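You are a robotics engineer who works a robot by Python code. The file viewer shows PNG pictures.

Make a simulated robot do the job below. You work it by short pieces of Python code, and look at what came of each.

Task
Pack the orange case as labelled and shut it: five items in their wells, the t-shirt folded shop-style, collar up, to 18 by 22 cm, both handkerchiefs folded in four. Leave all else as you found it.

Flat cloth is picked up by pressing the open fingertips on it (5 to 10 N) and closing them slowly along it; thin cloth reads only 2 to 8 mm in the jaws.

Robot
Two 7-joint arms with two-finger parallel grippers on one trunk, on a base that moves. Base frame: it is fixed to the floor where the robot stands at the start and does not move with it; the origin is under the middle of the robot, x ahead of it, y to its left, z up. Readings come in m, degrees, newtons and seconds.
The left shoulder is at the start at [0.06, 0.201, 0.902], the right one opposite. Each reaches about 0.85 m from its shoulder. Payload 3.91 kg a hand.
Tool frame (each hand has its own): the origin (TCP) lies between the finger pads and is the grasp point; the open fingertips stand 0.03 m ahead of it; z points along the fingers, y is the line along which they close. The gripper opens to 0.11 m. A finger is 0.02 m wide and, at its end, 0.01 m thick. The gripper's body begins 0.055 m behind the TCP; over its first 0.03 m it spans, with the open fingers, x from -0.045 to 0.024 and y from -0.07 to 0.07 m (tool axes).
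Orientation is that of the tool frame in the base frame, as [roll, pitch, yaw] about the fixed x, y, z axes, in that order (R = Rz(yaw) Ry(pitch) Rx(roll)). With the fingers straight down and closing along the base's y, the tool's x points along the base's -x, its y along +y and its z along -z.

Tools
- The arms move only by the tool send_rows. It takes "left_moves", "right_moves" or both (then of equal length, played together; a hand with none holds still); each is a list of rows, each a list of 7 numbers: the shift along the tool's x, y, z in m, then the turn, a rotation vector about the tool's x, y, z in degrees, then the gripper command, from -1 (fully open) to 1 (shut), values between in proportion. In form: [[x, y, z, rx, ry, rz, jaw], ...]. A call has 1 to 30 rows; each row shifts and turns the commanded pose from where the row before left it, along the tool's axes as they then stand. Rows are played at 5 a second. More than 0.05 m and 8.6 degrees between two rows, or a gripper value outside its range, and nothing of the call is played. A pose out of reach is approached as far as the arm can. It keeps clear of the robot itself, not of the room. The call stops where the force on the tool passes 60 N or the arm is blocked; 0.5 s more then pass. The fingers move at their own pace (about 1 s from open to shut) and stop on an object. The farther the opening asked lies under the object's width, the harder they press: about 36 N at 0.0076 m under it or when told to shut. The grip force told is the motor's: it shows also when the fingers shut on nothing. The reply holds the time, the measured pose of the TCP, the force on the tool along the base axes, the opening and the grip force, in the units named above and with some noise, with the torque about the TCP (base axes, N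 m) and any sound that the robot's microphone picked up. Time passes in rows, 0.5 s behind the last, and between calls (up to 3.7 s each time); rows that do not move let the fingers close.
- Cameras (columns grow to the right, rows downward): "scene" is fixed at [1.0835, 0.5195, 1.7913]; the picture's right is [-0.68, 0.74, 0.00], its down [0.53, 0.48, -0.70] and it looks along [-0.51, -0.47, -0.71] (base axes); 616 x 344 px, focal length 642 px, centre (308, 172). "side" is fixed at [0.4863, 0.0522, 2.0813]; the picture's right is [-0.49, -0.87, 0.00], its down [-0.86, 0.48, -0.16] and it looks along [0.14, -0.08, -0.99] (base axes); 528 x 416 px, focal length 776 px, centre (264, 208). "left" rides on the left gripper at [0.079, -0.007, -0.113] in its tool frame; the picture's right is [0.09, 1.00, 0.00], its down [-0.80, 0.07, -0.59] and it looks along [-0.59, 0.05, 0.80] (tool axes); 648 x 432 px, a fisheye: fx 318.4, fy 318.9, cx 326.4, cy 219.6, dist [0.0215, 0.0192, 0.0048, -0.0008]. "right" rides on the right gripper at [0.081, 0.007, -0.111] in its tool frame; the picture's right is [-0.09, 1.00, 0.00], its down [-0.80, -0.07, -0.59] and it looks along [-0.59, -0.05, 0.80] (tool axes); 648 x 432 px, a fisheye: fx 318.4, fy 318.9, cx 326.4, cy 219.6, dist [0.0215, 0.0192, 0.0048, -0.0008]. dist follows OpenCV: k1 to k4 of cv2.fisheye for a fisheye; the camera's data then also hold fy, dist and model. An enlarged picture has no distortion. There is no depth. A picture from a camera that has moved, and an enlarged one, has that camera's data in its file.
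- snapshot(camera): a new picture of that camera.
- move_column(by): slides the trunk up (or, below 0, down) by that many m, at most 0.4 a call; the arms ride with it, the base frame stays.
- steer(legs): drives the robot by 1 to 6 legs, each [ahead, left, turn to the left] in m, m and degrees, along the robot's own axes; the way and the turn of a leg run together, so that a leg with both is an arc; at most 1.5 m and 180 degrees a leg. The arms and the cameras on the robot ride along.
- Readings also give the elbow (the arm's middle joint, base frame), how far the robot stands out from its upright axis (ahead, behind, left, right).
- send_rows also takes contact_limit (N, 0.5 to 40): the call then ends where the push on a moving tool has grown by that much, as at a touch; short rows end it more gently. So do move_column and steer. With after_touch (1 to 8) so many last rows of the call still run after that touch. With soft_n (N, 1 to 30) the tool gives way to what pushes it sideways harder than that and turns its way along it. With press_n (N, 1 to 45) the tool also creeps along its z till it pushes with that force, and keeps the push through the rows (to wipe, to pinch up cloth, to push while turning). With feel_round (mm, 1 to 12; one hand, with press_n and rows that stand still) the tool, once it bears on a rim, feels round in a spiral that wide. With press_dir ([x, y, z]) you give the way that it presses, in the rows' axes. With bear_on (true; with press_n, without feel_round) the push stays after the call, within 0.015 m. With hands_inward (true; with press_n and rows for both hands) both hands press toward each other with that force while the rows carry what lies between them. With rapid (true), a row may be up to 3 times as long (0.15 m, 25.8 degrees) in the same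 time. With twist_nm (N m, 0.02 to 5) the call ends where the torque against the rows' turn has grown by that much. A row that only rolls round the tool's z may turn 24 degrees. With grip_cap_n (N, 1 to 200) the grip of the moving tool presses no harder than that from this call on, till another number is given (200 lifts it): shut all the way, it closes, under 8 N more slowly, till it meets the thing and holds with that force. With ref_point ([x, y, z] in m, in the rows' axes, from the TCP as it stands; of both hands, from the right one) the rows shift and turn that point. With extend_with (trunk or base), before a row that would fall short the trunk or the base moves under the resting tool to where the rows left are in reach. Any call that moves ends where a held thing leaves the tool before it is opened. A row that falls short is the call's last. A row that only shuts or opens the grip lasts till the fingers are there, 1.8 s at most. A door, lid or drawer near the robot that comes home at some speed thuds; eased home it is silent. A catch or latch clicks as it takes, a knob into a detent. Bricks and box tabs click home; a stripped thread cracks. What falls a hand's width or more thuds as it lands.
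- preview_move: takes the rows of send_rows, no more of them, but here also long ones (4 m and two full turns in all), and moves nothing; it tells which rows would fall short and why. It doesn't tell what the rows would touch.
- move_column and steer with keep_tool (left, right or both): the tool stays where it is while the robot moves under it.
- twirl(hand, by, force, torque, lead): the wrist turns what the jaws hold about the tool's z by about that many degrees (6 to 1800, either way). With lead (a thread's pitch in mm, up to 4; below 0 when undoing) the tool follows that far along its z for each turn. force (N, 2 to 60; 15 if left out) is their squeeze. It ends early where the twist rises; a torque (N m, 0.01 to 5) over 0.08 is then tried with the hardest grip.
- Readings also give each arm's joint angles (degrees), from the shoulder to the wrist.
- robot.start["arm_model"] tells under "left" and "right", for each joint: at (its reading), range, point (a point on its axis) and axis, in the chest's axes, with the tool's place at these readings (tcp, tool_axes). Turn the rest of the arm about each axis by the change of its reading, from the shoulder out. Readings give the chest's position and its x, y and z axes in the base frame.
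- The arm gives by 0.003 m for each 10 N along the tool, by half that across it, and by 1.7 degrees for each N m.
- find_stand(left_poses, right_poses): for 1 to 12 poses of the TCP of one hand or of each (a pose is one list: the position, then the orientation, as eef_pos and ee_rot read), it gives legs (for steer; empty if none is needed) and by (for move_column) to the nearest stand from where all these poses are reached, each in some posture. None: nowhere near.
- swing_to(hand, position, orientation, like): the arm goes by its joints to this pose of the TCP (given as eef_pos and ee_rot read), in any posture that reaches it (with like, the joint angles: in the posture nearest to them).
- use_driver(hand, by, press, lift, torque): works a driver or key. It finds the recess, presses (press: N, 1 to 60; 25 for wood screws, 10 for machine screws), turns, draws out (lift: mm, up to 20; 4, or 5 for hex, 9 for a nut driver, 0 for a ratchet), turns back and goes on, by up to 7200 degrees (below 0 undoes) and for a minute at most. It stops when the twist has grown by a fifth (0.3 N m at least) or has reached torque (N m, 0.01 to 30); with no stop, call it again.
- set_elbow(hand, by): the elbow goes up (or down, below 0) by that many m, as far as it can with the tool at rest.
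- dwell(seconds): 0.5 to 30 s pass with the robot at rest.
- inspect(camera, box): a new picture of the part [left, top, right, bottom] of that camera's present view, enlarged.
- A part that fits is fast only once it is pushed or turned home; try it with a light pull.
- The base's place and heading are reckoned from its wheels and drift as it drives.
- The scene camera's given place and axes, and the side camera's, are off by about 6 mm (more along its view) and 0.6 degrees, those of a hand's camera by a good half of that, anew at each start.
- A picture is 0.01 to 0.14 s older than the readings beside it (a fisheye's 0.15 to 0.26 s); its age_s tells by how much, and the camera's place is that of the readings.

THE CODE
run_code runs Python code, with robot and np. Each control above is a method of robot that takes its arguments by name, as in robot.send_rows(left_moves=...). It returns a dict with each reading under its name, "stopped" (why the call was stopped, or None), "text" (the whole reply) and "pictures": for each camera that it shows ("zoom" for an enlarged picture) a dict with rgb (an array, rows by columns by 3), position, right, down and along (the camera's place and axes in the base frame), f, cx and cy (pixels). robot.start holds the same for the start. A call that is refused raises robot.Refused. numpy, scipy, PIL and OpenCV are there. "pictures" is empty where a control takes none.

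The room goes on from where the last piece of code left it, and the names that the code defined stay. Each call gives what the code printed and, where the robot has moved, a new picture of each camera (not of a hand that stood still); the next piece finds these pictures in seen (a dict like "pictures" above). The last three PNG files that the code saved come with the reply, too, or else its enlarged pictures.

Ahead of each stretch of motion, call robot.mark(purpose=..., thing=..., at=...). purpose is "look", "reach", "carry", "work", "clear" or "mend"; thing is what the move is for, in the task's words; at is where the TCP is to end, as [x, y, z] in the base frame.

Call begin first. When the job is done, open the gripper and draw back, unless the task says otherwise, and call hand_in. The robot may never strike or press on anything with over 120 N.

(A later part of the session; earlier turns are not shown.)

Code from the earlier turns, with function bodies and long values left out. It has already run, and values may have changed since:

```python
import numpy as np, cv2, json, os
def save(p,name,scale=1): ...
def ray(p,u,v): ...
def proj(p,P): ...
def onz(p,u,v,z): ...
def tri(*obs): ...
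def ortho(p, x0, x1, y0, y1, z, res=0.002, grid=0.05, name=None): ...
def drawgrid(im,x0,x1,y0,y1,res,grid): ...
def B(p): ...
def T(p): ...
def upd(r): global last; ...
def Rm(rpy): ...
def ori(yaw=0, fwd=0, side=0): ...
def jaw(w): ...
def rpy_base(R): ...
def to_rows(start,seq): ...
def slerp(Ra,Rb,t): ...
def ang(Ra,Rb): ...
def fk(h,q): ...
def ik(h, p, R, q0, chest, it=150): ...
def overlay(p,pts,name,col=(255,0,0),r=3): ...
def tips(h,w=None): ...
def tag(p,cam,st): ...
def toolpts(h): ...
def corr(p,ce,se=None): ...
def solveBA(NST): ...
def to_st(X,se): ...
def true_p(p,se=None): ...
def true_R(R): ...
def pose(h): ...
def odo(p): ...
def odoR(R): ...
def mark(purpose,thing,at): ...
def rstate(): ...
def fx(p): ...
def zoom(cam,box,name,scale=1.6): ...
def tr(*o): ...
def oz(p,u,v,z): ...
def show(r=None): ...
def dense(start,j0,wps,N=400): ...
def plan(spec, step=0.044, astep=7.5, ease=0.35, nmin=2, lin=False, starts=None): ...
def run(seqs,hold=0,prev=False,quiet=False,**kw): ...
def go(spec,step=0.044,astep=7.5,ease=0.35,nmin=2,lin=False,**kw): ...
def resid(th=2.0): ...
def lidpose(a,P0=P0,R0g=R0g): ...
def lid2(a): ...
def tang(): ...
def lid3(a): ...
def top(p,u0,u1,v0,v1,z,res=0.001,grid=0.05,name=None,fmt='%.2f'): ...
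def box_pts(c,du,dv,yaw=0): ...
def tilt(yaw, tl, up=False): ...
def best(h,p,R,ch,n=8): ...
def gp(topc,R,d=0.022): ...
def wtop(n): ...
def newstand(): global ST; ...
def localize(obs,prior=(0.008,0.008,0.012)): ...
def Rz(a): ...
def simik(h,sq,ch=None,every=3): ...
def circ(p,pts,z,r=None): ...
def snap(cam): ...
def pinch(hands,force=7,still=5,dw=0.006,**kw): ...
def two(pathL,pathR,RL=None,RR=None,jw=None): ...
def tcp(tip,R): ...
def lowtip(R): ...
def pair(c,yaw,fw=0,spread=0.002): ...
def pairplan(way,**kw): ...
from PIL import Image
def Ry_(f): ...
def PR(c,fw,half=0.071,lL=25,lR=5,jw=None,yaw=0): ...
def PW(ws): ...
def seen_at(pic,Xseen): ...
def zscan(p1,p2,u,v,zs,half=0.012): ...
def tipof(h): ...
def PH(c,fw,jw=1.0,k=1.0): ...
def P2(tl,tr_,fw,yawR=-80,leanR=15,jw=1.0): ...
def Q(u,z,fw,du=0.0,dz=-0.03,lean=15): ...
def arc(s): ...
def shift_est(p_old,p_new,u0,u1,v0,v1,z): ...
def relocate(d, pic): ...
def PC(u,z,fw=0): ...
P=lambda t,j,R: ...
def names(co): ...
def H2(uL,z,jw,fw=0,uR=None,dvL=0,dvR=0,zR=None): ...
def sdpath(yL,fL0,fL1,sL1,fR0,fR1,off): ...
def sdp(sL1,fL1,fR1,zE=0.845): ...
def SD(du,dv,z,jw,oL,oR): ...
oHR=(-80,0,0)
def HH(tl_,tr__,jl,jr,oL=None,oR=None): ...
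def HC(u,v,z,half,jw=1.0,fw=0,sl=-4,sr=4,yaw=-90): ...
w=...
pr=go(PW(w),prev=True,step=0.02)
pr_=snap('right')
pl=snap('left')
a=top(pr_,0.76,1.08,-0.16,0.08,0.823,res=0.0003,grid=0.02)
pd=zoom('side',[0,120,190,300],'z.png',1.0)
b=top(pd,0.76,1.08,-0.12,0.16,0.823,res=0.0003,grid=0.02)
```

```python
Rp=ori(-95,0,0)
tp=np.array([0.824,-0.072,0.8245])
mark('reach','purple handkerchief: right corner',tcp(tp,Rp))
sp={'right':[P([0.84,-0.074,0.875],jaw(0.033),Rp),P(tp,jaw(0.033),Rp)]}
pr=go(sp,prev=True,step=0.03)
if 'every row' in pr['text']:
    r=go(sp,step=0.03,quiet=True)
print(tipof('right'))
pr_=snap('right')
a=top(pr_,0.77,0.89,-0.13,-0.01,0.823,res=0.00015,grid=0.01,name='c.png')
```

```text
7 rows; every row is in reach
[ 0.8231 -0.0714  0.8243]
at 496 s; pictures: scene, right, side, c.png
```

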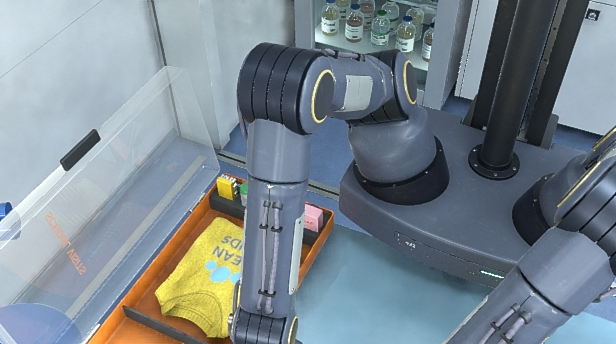

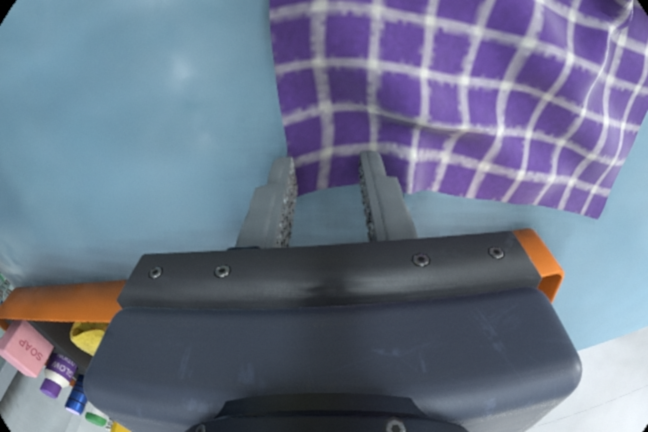

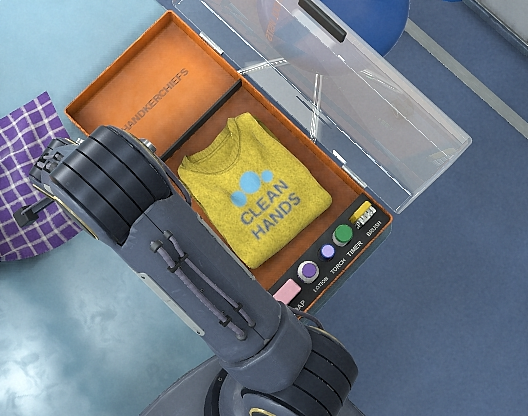

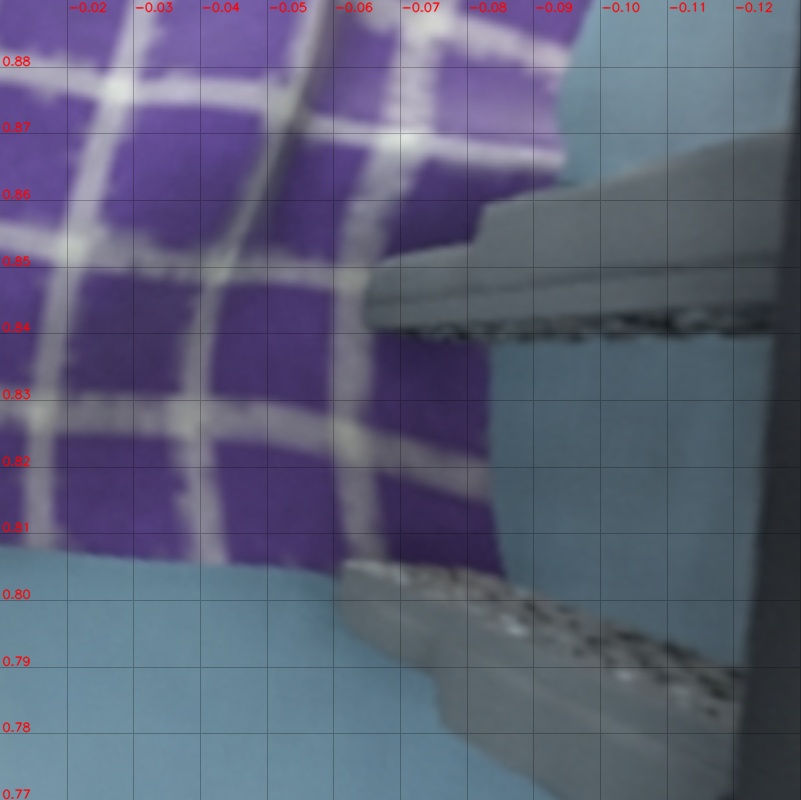

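```python
r=go({'right':[P([0.826,-0.071,0.8222],jaw(0.033),Rp)]},quiet=True,nmin=1)
r=pinch(['right'],force=6,still=3,dw=0.005)
print(tipof('left'),tipof('right'))
pr_=snap('right'); pl=snap('left')
Image.fromarray(np.hstack([pl['rgb'],pr_['rgb']])).resize((1944,648)).save('b.png')
```

```text
| right joints allow a turn about the tool's z of: [120.0, -320.0]
left p [0.8642 0.1194 0.8764] z [ 0.002 -0.123 -0.992] y [ 0.978 -0.209  0.028] w 0.0018 gf 35.9 F [ 0.3  0.1 -0.2] el [0.69 0.26 1.32] q [-19.7, 65.2, -5.0, 81.9, -13.1, 37.4, -74.2]
right p [ 0.8269 -0.0708  0.8512] z [ 0.002 -0.002 -1.   ] y [ 0.996 -0.086  0.002] w 0.0018 gf 35.7 F [-0.2 -0.3  4.1] el [ 0.69 -0.1   1.34] q [-11.6, 57.8, -18.1, 97.6, -11.0, 26.7, 106.6]
robot [0.3474 0.1096 1.1464 0.1965] t 499.9 [-0.591, -0.001]
[0.8643 0.1157 0.8466] [ 0.8269 -0.0709  0.8212]
at 500 s; pictures: scene, right, side, b.png
```

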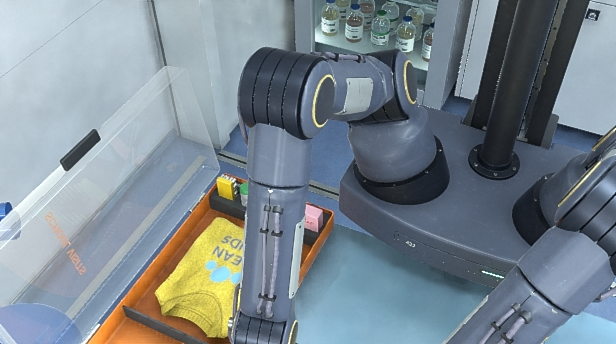

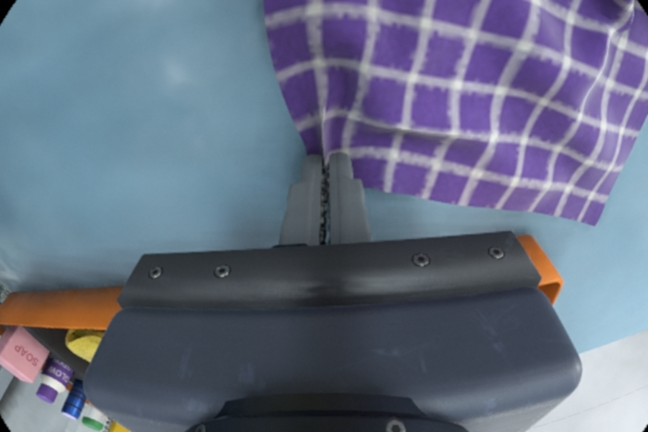

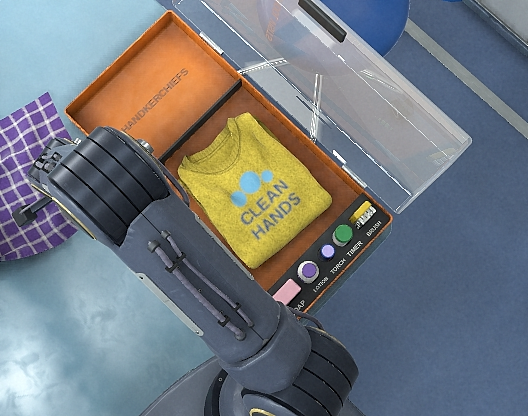

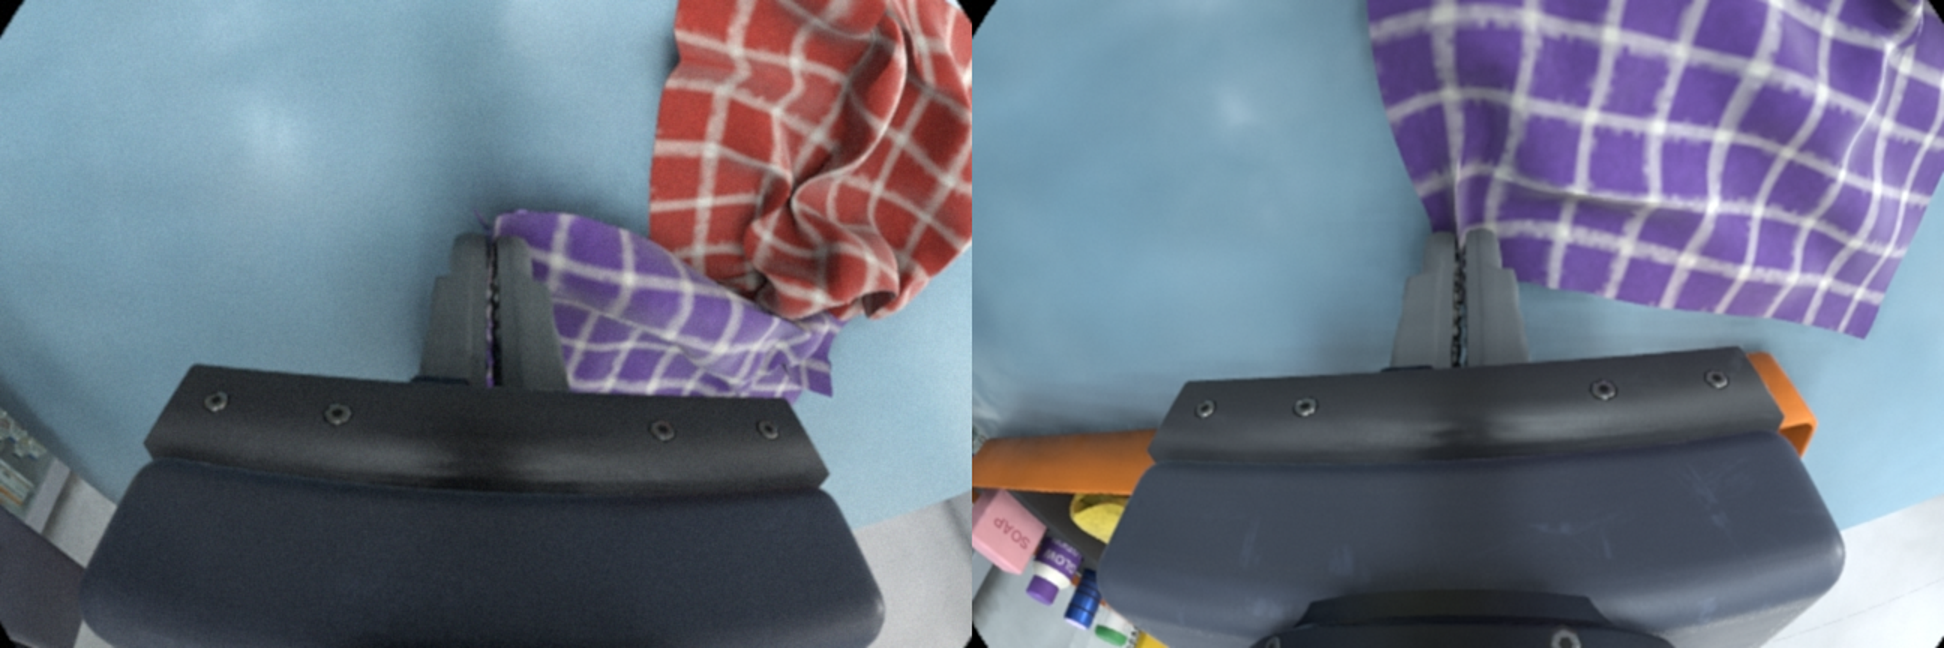

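```python
def HK(u,v,z,half,jw=1.0,du=0.014,fw=0,sl=-4,sr=3,yaw=-90):
    return {'left':P([u,v+half,z],jw,ori(yaw,fw,sl)),'right':P([u+du,v-half,z],jw,ori(yaw,fw,sr))}
mark('work','purple handkerchief: spread it flat',tcp(np.array([0.684,-0.057,0.865]),ori(-90,0,3)))
w=[HK(0.825,0.03,0.89,0.096,du=-0.01,yaw=-95),HK(0.78,0.04,0.955,0.097),HK(0.72,0.04,0.92,0.097),HK(0.67,0.04,0.865,0.097)]
pr=go(PW(w),prev=True,step=0.035)
if 'every row' in pr['text']:
    r=go(PW(w),step=0.035)
pr_=snap('right'); pl=snap('left')
a=top(pr_,0.62,0.94,-0.12,0.08,0.823,res=0.0004,grid=0.02)
b=top(pl,0.62,0.94,0.0,0.22,0.823,res=0.0004,grid=0.02)
Image.fromarray(np.hstack([b,a])).save('c.png')
pd=zoom('side',[0,166,304,416],'z.png',1.0)
top(pd,0.62,0.94,-0.12,0.22,0.823,res=0.0004,grid=0.02,name='a.png')
```

```text
10 rows; every row is in reach
  | left joints allow a turn about the tool's z of: [170.0, -290.0]
  | right joints allow a turn about the tool's z of: [140.0, -330.0]
left p [0.6702 0.1394 0.8961] z [-0.002 -0.068 -0.998] y [ 1.    -0.002 -0.002] w 0.0018 gf 36.1 F [ 0.   0.1 -0.1] el [0.61 0.23 1.4 ] q [-39.1, 52.2, -14.0, 122.9, -12.4, 14.1, -48.4]
right p [ 0.6843 -0.0588  0.8923] z [-0.004  0.059 -0.998] y [ 1.     0.001 -0.003] w 0.0018 gf 35.8 F [ 0.1  0.2 -0.5] el [ 0.63 -0.11  1.4 ] q [-18.4, 43.6, -20.6, 128.7, -13.9, 10.9, 106.8]
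robot [0.347  0.1094 1.1473 0.1982] t 503.0 [-0.591, -0.001]
at 503 s; pictures: scene, right, left, side, c.png, z.png, a.png
```

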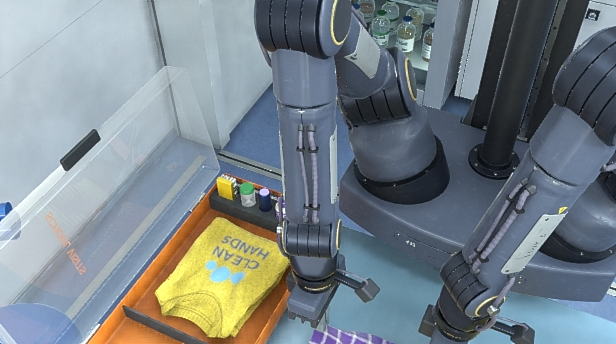

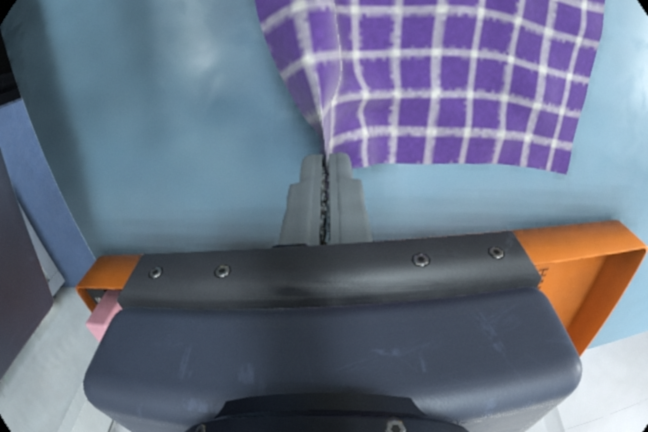

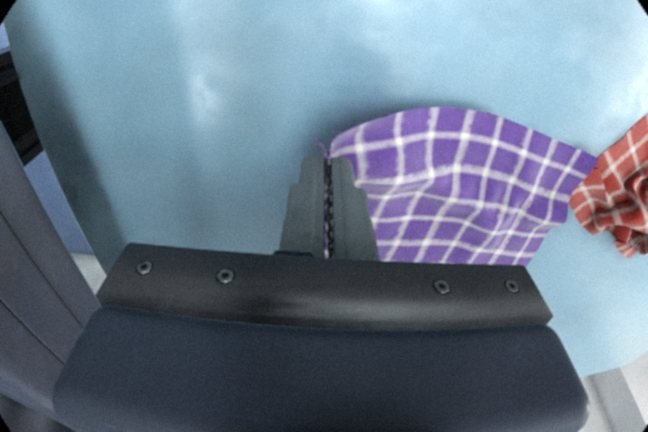

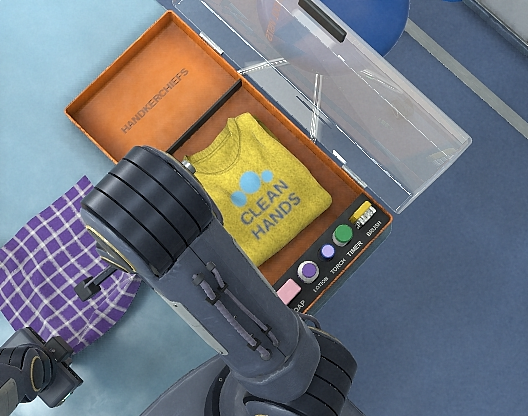

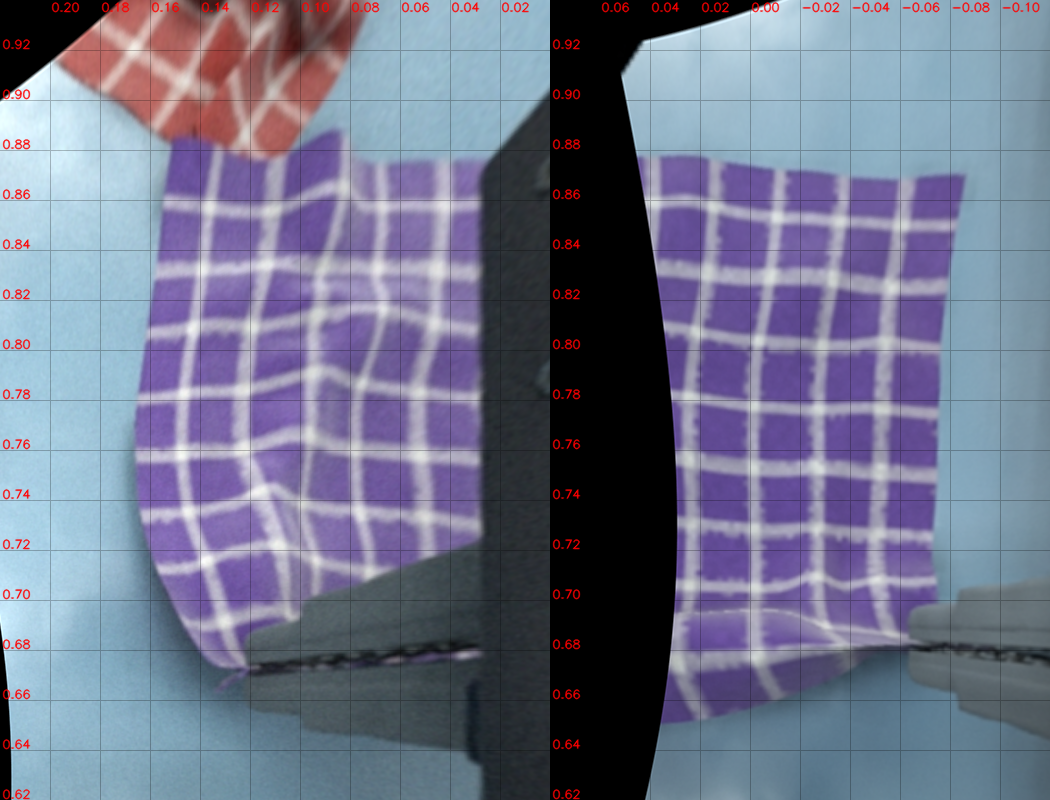

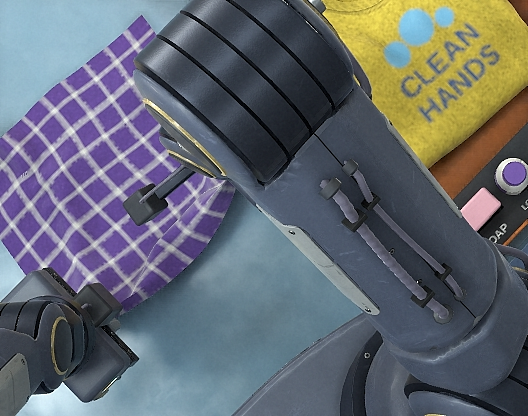

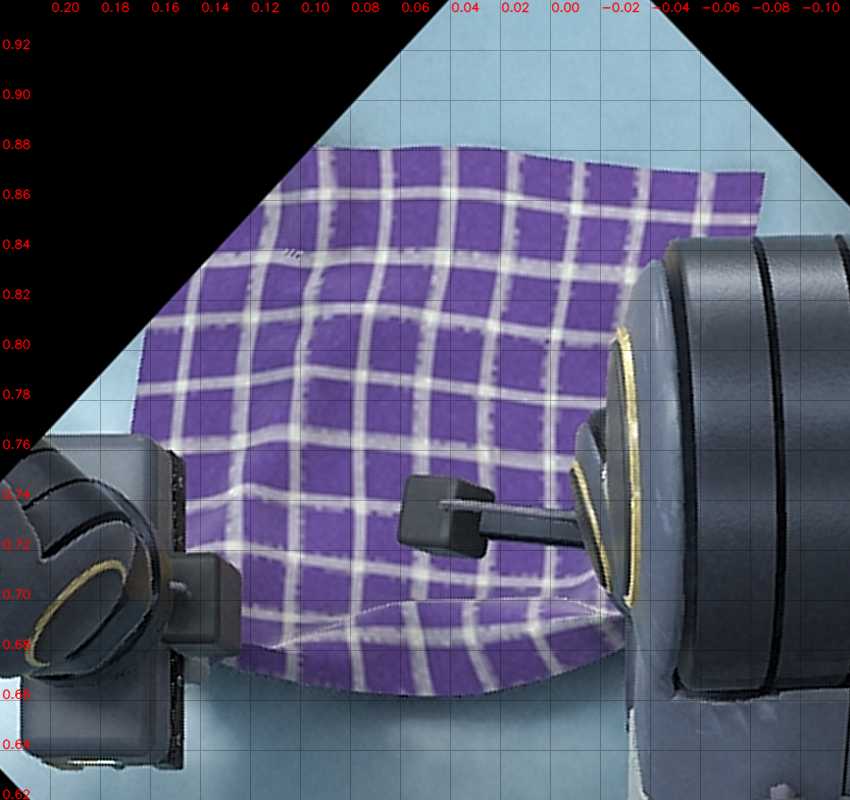

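```python
mark('work','purple handkerchief: spread it flat',tcp(np.array([0.644,-0.063,0.855]),ori(-90,0,3)))
w=[HK(0.63,0.038,0.857,0.1015)]
pr=go(PW(w),prev=True,step=0.02)
if 'every row' in pr['text']:
    r=go(PW(w),step=0.02)
pr_=snap('right'); pl=snap('left')
a=top(pr_,0.60,0.92,-0.12,0.08,0.823,res=0.0004,grid=0.02)
b=top(pl,0.60,0.92,0.0,0.22,0.823,res=0.0004,grid=0.02)
Image.fromarray(np.hstack([b,a])).save('c.png')
pd=zoom('side',[0,166,304,416],'z.png',1.0)
top(pd,0.60,0.92,-0.12,0.22,0.823,res=0.0004,grid=0.02,name='a.png')
```

```text
4 rows; every row is in reach
  | left joints allow a turn about the tool's z of: [190.0, -300.0]
  | right joints allow a turn about the tool's z of: [150.0, -340.0]
left p [0.6306 0.1411 0.8863] z [-0.002 -0.068 -0.998] y [ 1.    -0.002 -0.002] w 0.0018 gf 35.7 F [ 0.3 -0.3 -0.2] el [0.6 0.2 1.4] q [-43.6, 54.0, -14.9, 129.3, -11.3, 6.9, -45.2]
right p [ 0.6435 -0.0653  0.8869] z [-0.     0.052 -0.999] y [ 1.     0.001 -0.   ] w 0.0018 gf 36.5 F [-0.1  0.8 -0.5] el [ 0.63 -0.1   1.4 ] q [-20.5, 44.2, -23.9, 136.3, -13.9, 2.8, 106.8]
robot [0.3469 0.1094 1.1473 0.1982] t 504.3 [-0.591, -0.001]
at 504 s; pictures: scene, right, left, side, c.png, z.png, a.png
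```

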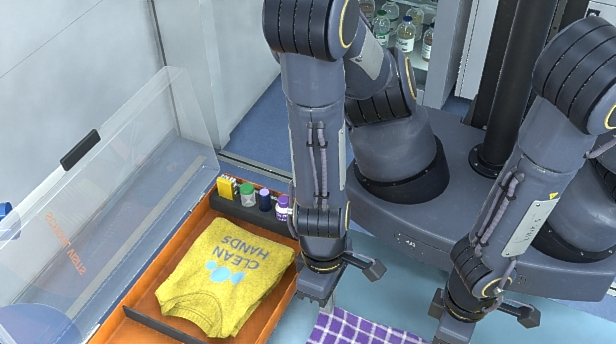

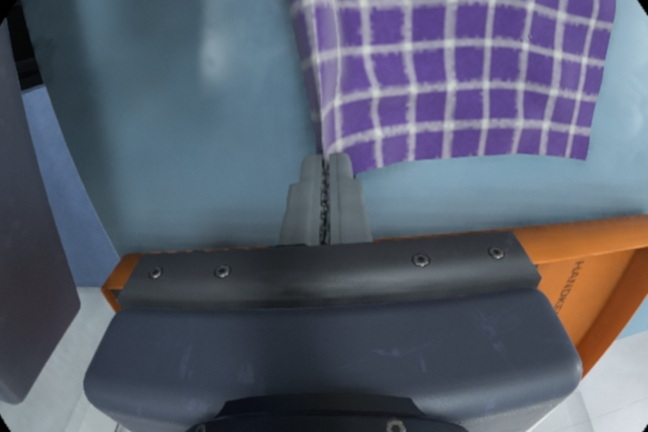

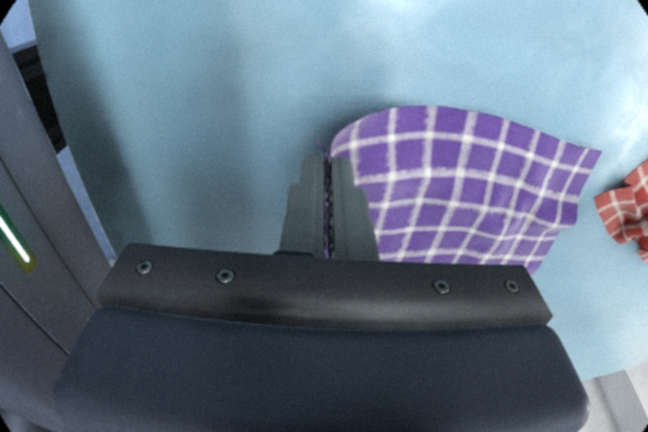

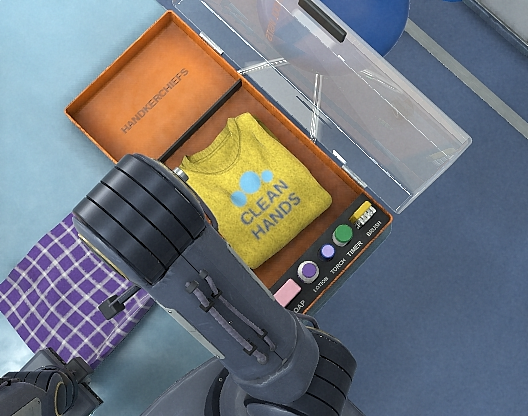

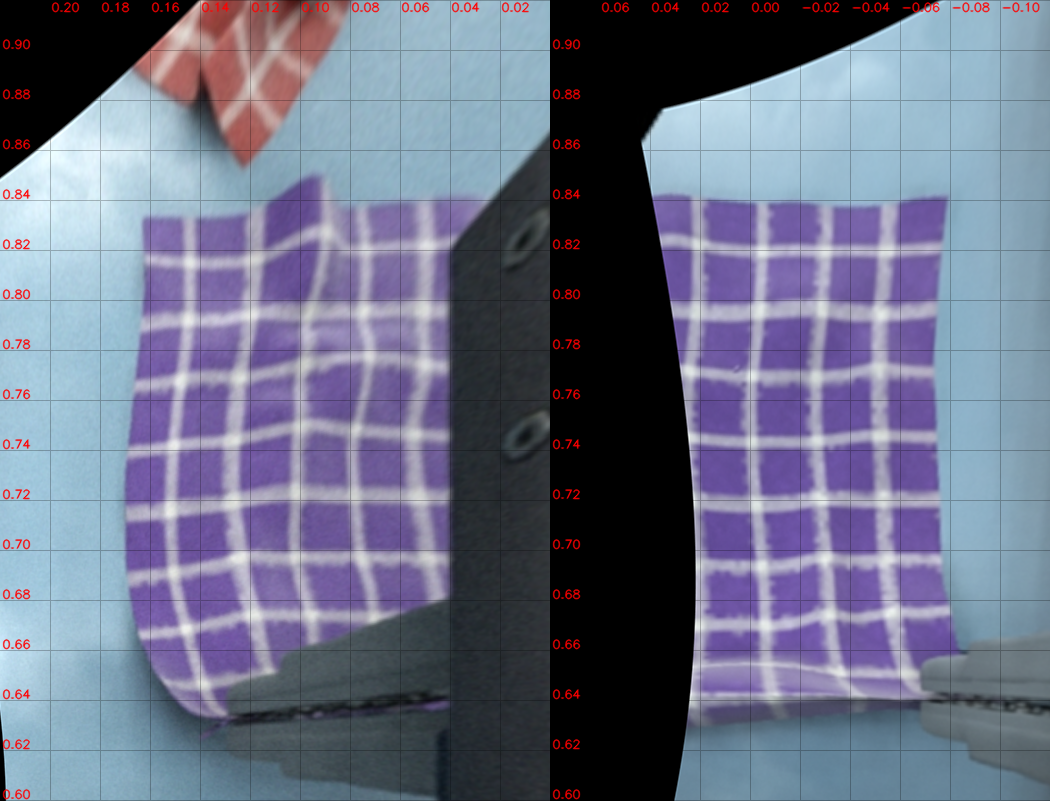

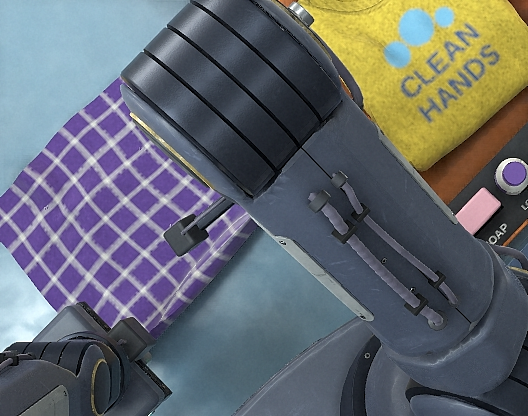

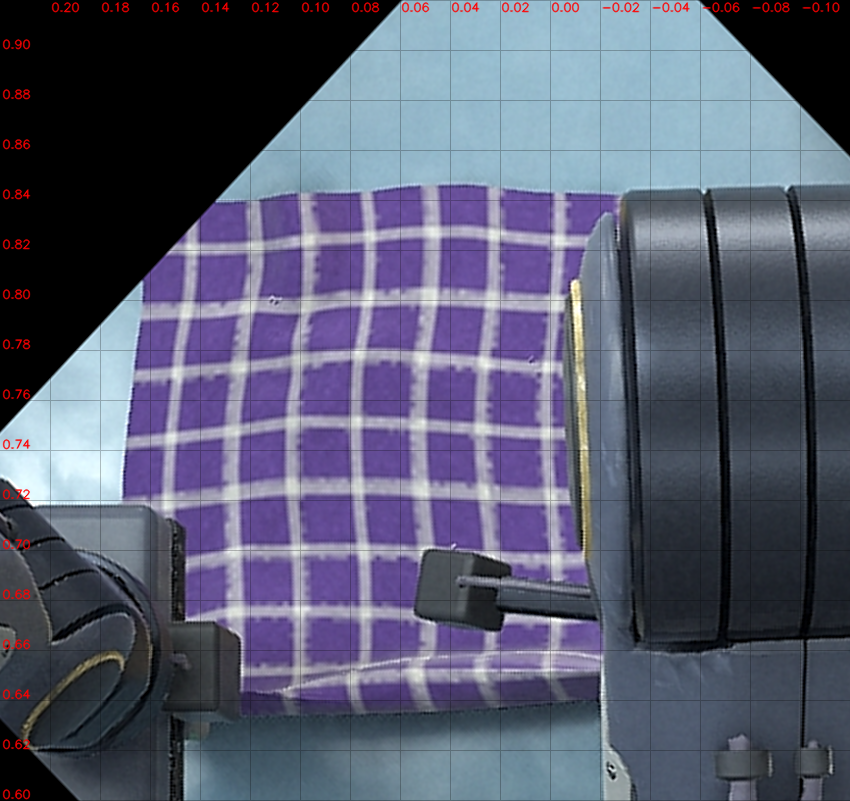

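```python
mark('work','purple handkerchief: first fold',tcp(np.array([0.794,-0.062,0.853]),ori(-90,-10,3)))
w=[HK(0.672,0.039,0.897,0.1015,du=0.008),HK(0.735,0.04,0.906,0.1015,du=-0.002,fw=-4),HK(0.785,0.04,0.885,0.1015,du=-0.012,fw=-8),HK(0.808,0.04,0.855,0.1015,du=-0.015,fw=-10)]
pr=go(PW(w),prev=True,step=0.03)
if 'every row' in pr['text']:
    r=go(PW(w),step=0.03)
print(tipof('left'),tipof('right'))
pr_=snap('right'); pl=snap('left')
a=top(pr_,0.66,0.90,-0.12,0.08,0.824,res=0.0003,grid=0.02)
b=top(pl,0.66,0.90,0.0,0.22,0.824,res=0.0003,grid=0.02)
Image.fromarray(np.hstack([b,a])).save('c.png')
pd=zoom('side',[0,166,304,416],'z.png',1.0)
top(pd,0.60,0.92,-0.12,0.22,0.825,res=0.0004,grid=0.02,name='a.png')
```

```text
9 rows; every row is in reach
  | left joints allow a turn about the tool's z of: [140.0, -280.0]
  | right joints allow a turn about the tool's z of: [120.0, -310.0]
left p [0.8127 0.144  0.8843] z [-0.171 -0.075 -0.982] y [ 0.985 -0.007 -0.171] w 0.0018 gf 36.8 F [ 0.1 -0.6 -0.2] el [0.68 0.27 1.33] q [-20.4, 62.0, -6.9, 87.4, -8.4, 45.1, -65.5]
right p [ 0.7981 -0.0639  0.8844] z [-0.168  0.049 -0.985] y [ 0.986  0.006 -0.168] w 0.0018 gf 36.4 F [-0.1  1.  -0.4] el [ 0.67 -0.12  1.35] q [-9.5, 52.9, -13.9, 97.6, -9.2, 40.5, 99.3]
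robot [0.3476 0.1095 1.146  0.1982] t 506.6 [-0.591, -0.001]
[0.8075 0.1418 0.8548] [ 0.7931 -0.0624  0.8549]
at 507 s; pictures: scene, right, left, side, c.png, z.png, a.png
```

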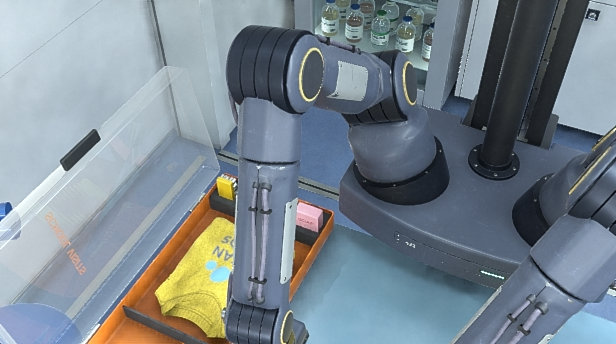

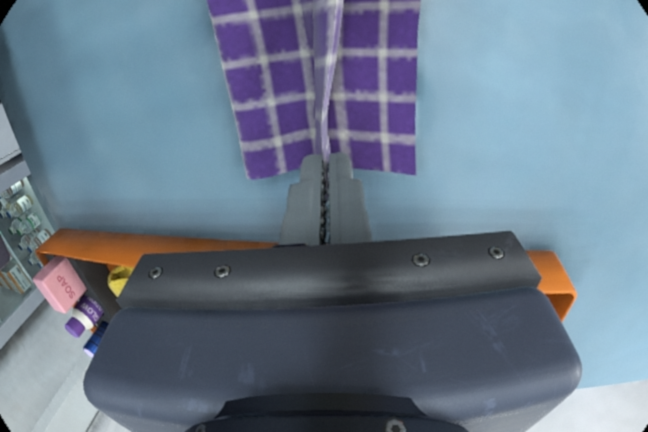

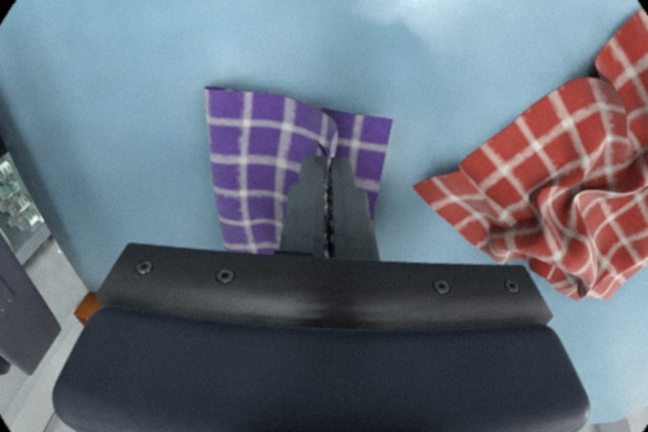

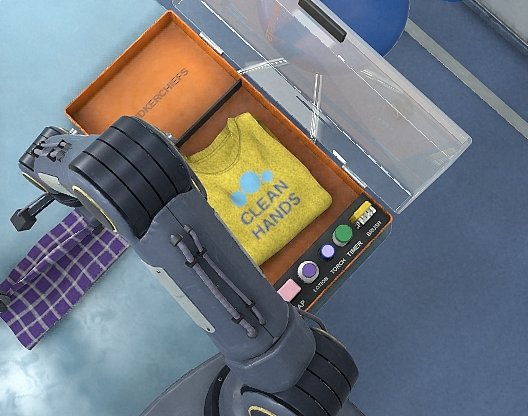

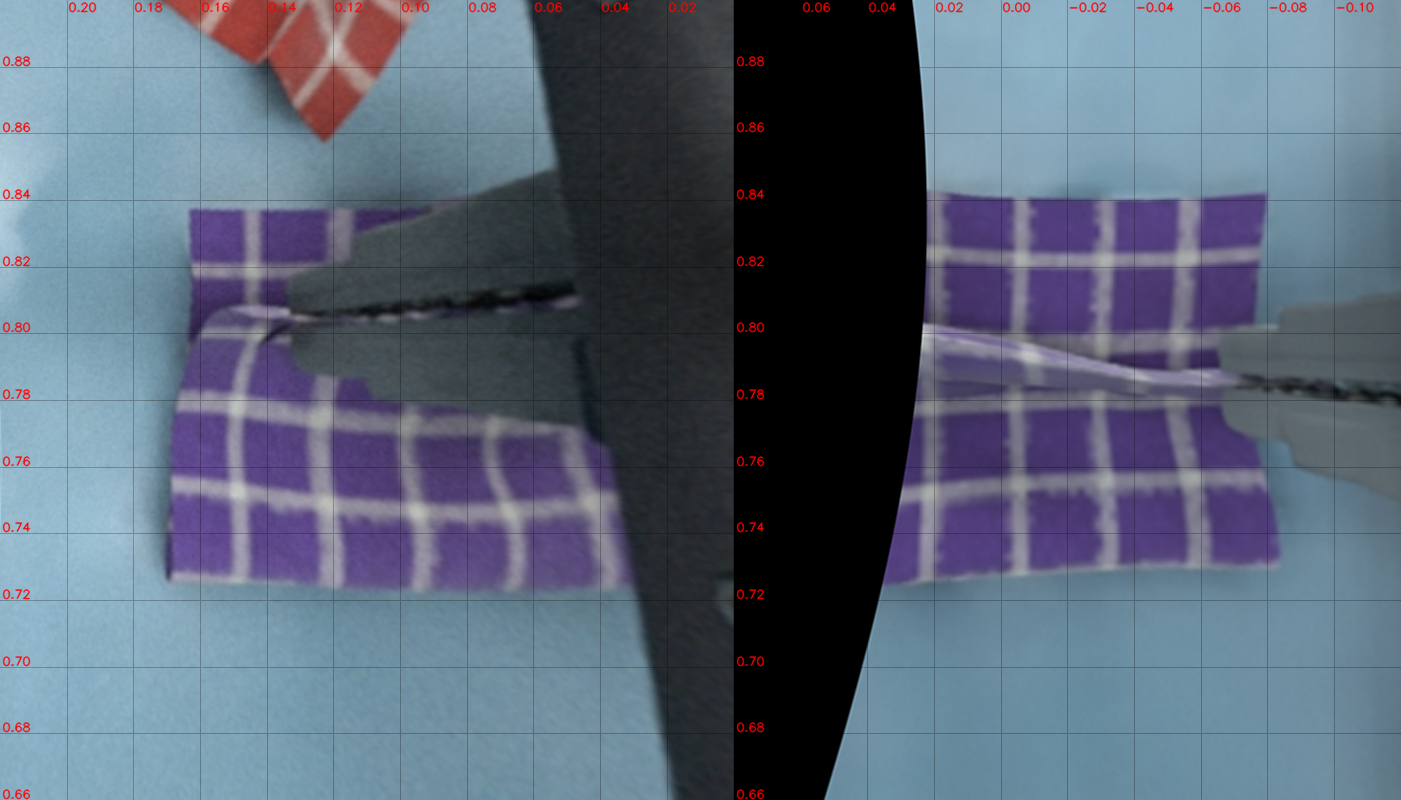

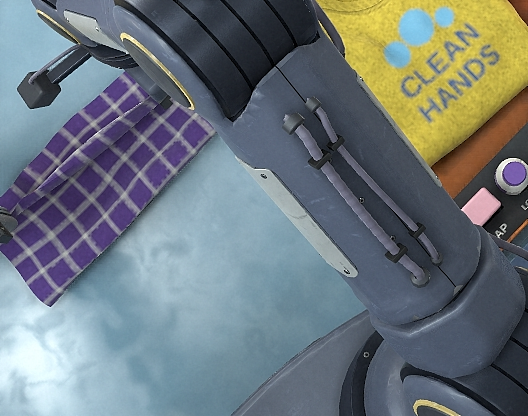

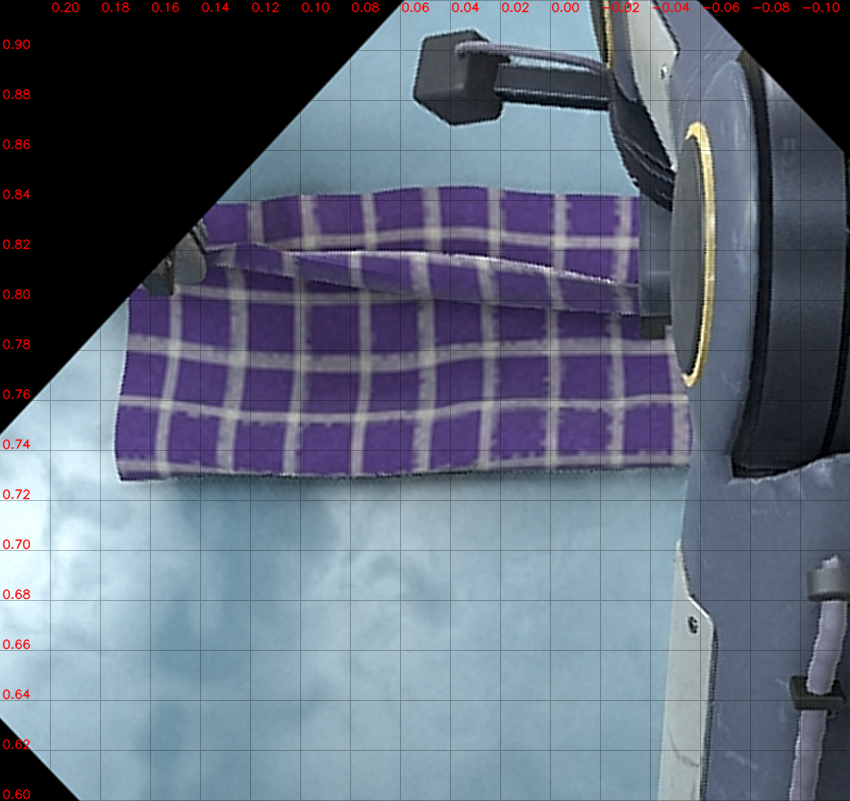

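```python
mark('clear','purple handkerchief',tcp(np.array([0.793,-0.062,0.90]),ori(-90,-10,3)))
w0=HK(0.808,0.04,0.855,0.1015,jw=jaw(0.04),du=-0.015,fw=-10)
w1=HK(0.808,0.04,0.862,0.1015,jw=jaw(0.04),du=-0.015,fw=-10)
w2=HK(0.806,0.04,0.885,0.1015,jw=jaw(0.04),du=-0.015,fw=-8)
w3=HK(0.802,0.042,0.905,0.1015,jw=jaw(0.04),du=-0.015,fw=-5)
r=run(PW([w0,w0,w0,w1,w2,w3]),quiet=True)
pr_=snap('right'); pl=snap('left')
a=top(pr_,0.66,0.90,-0.12,0.08,0.825,res=0.0003,grid=0.02)
b=top(pl,0.66,0.90,0.0,0.22,0.825,res=0.0003,grid=0.02)
Image.fromarray(np.hstack([b,a])).save('c.png')
pd=zoom('side',[0,166,304,416],'z.png',1.0)
top(pd,0.60,0.92,-0.12,0.22,0.825,res=0.0004,grid=0.02,name='a.png')
```

```text
at 509 s; pictures: scene, right, left, side, c.png, z.png, a.png
```

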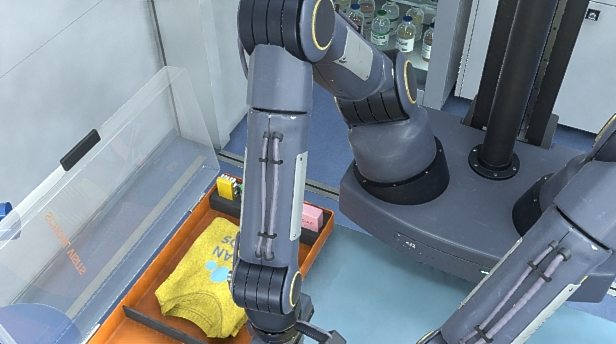

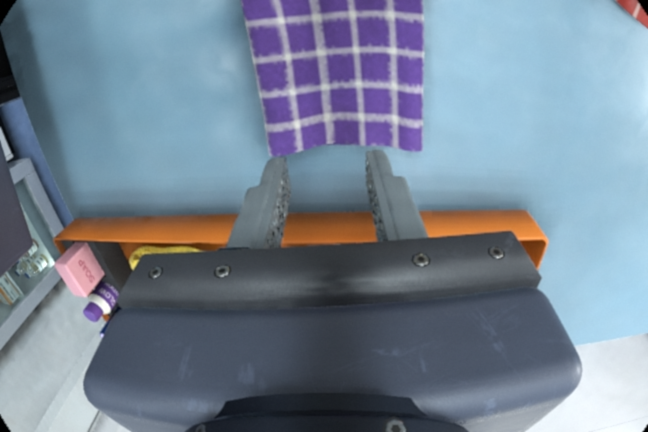

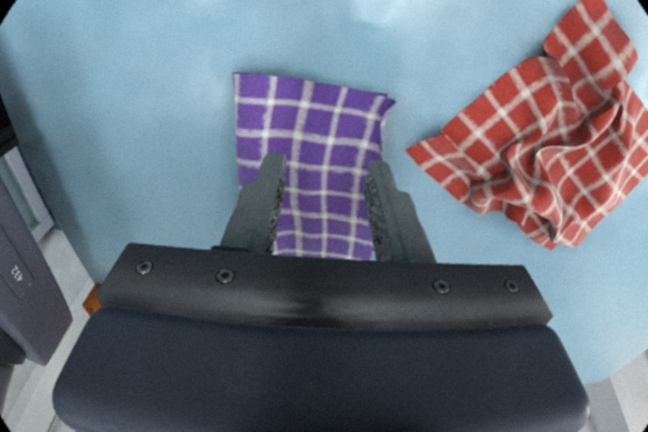

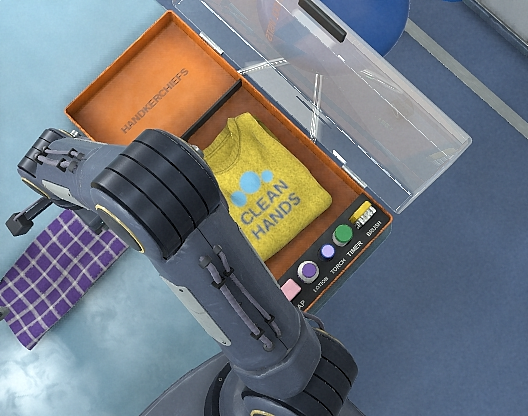

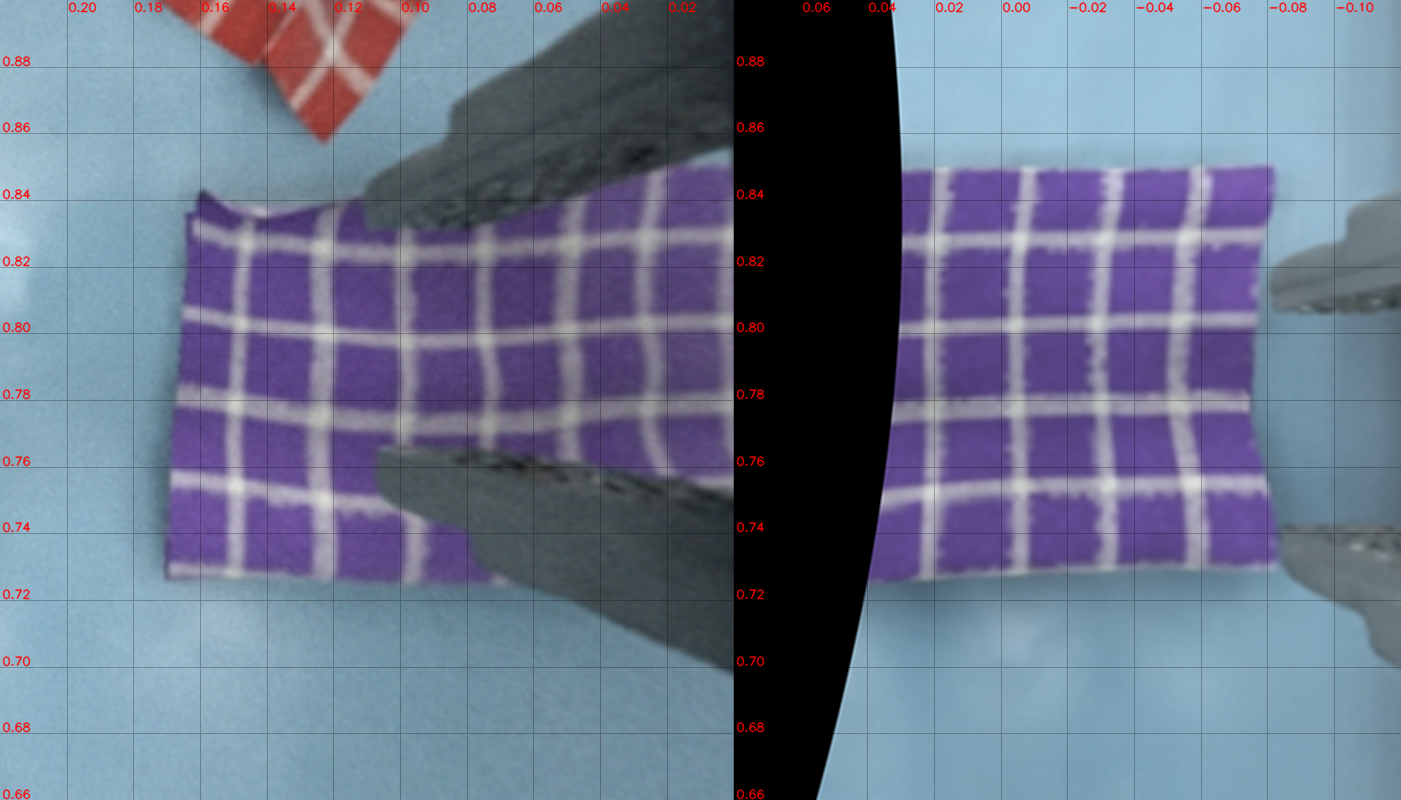

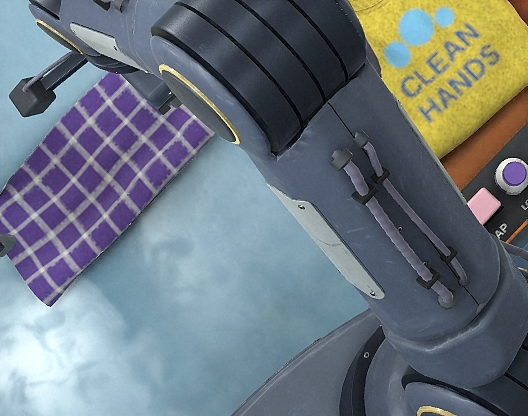

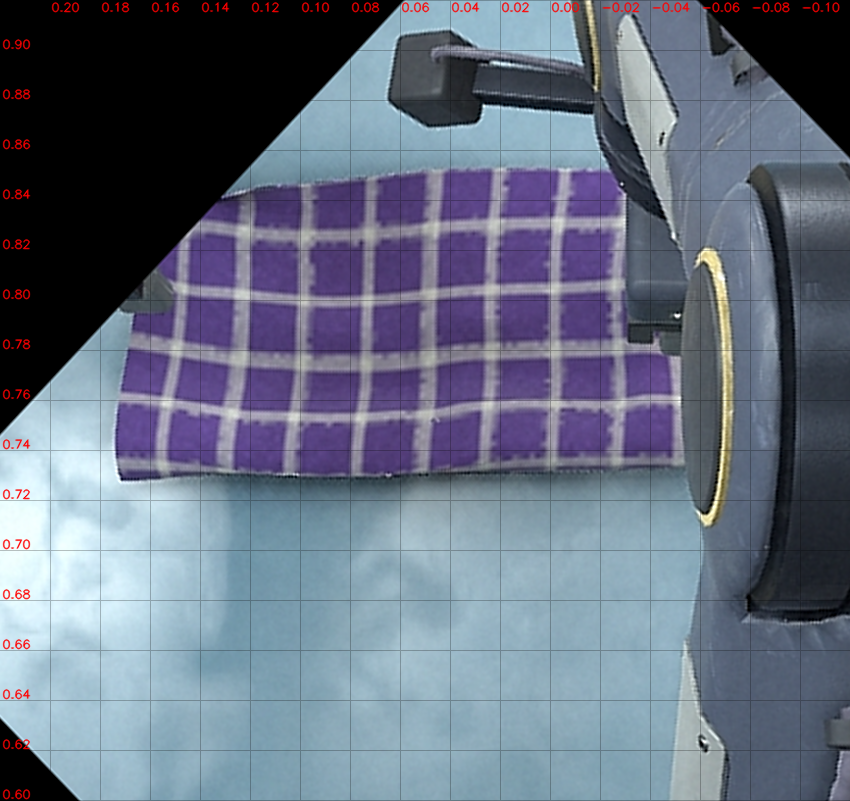

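```python
Rp=ori(0,0,0)
tp=np.array([0.790,0.043,0.826])
jo=jaw(0.038)
mark('reach','purple handkerchief: middle line',tcp(tp,Rp))
RLa=ori(-90,0,-4)
w=[{'left':P([0.805,0.195,0.925],jaw(0.034),RLa),'right':P([0.79,-0.01,0.905],jo,ori(-40,-2,1))},
   {'left':P([0.81,0.222,0.93],jaw(0.034),RLa),'right':P([0.79,0.040,0.868],jo,Rp)},
   {'left':P([0.81,0.224,0.93],jaw(0.034),RLa),'right':P(tp,jo,Rp)}]
pr=go(PW(w),prev=True)
if 'every row' in pr['text']:
    r=go(PW(w))
print(tipof('right'))
pr_=snap('right'); pl=snap('left')
a=top(pr_,0.68,0.88,-0.10,0.19,0.824,res=0.0003,grid=0.02,name='c.png')
```

```text
15 rows; every row is in reach
  | left joints allow a turn about the tool's z of: [140.0, -300.0]
  | right joints allow a turn about the tool's z of: [200.0, -240.0]
left p [0.8105 0.2263 0.9591] z [-0.002 -0.07  -0.998] y [ 1.    -0.006 -0.002] w 0.0339 gf 0.0 F [ 0.1  0.1 -0.1] el [0.63 0.33 1.4 ] q [-18.1, 43.4, -10.2, 101.7, -14.0, 39.2, -68.9]
right p [0.791  0.0433 0.856 ] z [ 0.003 -0.    -1.   ] y [ 0.001  1.    -0.   ] w 0.0399 gf 0.1 F [ 0.   0.1 -0.3] el [ 0.69 -0.08  1.33] q [-14.5, 59.7, -0.5, 101.0, -40.4, 30.4, 51.6]
robot [0.3476 0.11   1.1455 0.1982] t 513.0 [-0.591, -0.001]
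[0.7911 0.0433 0.826 ]
at 513 s; pictures: scene, right, left, side, c.png
```

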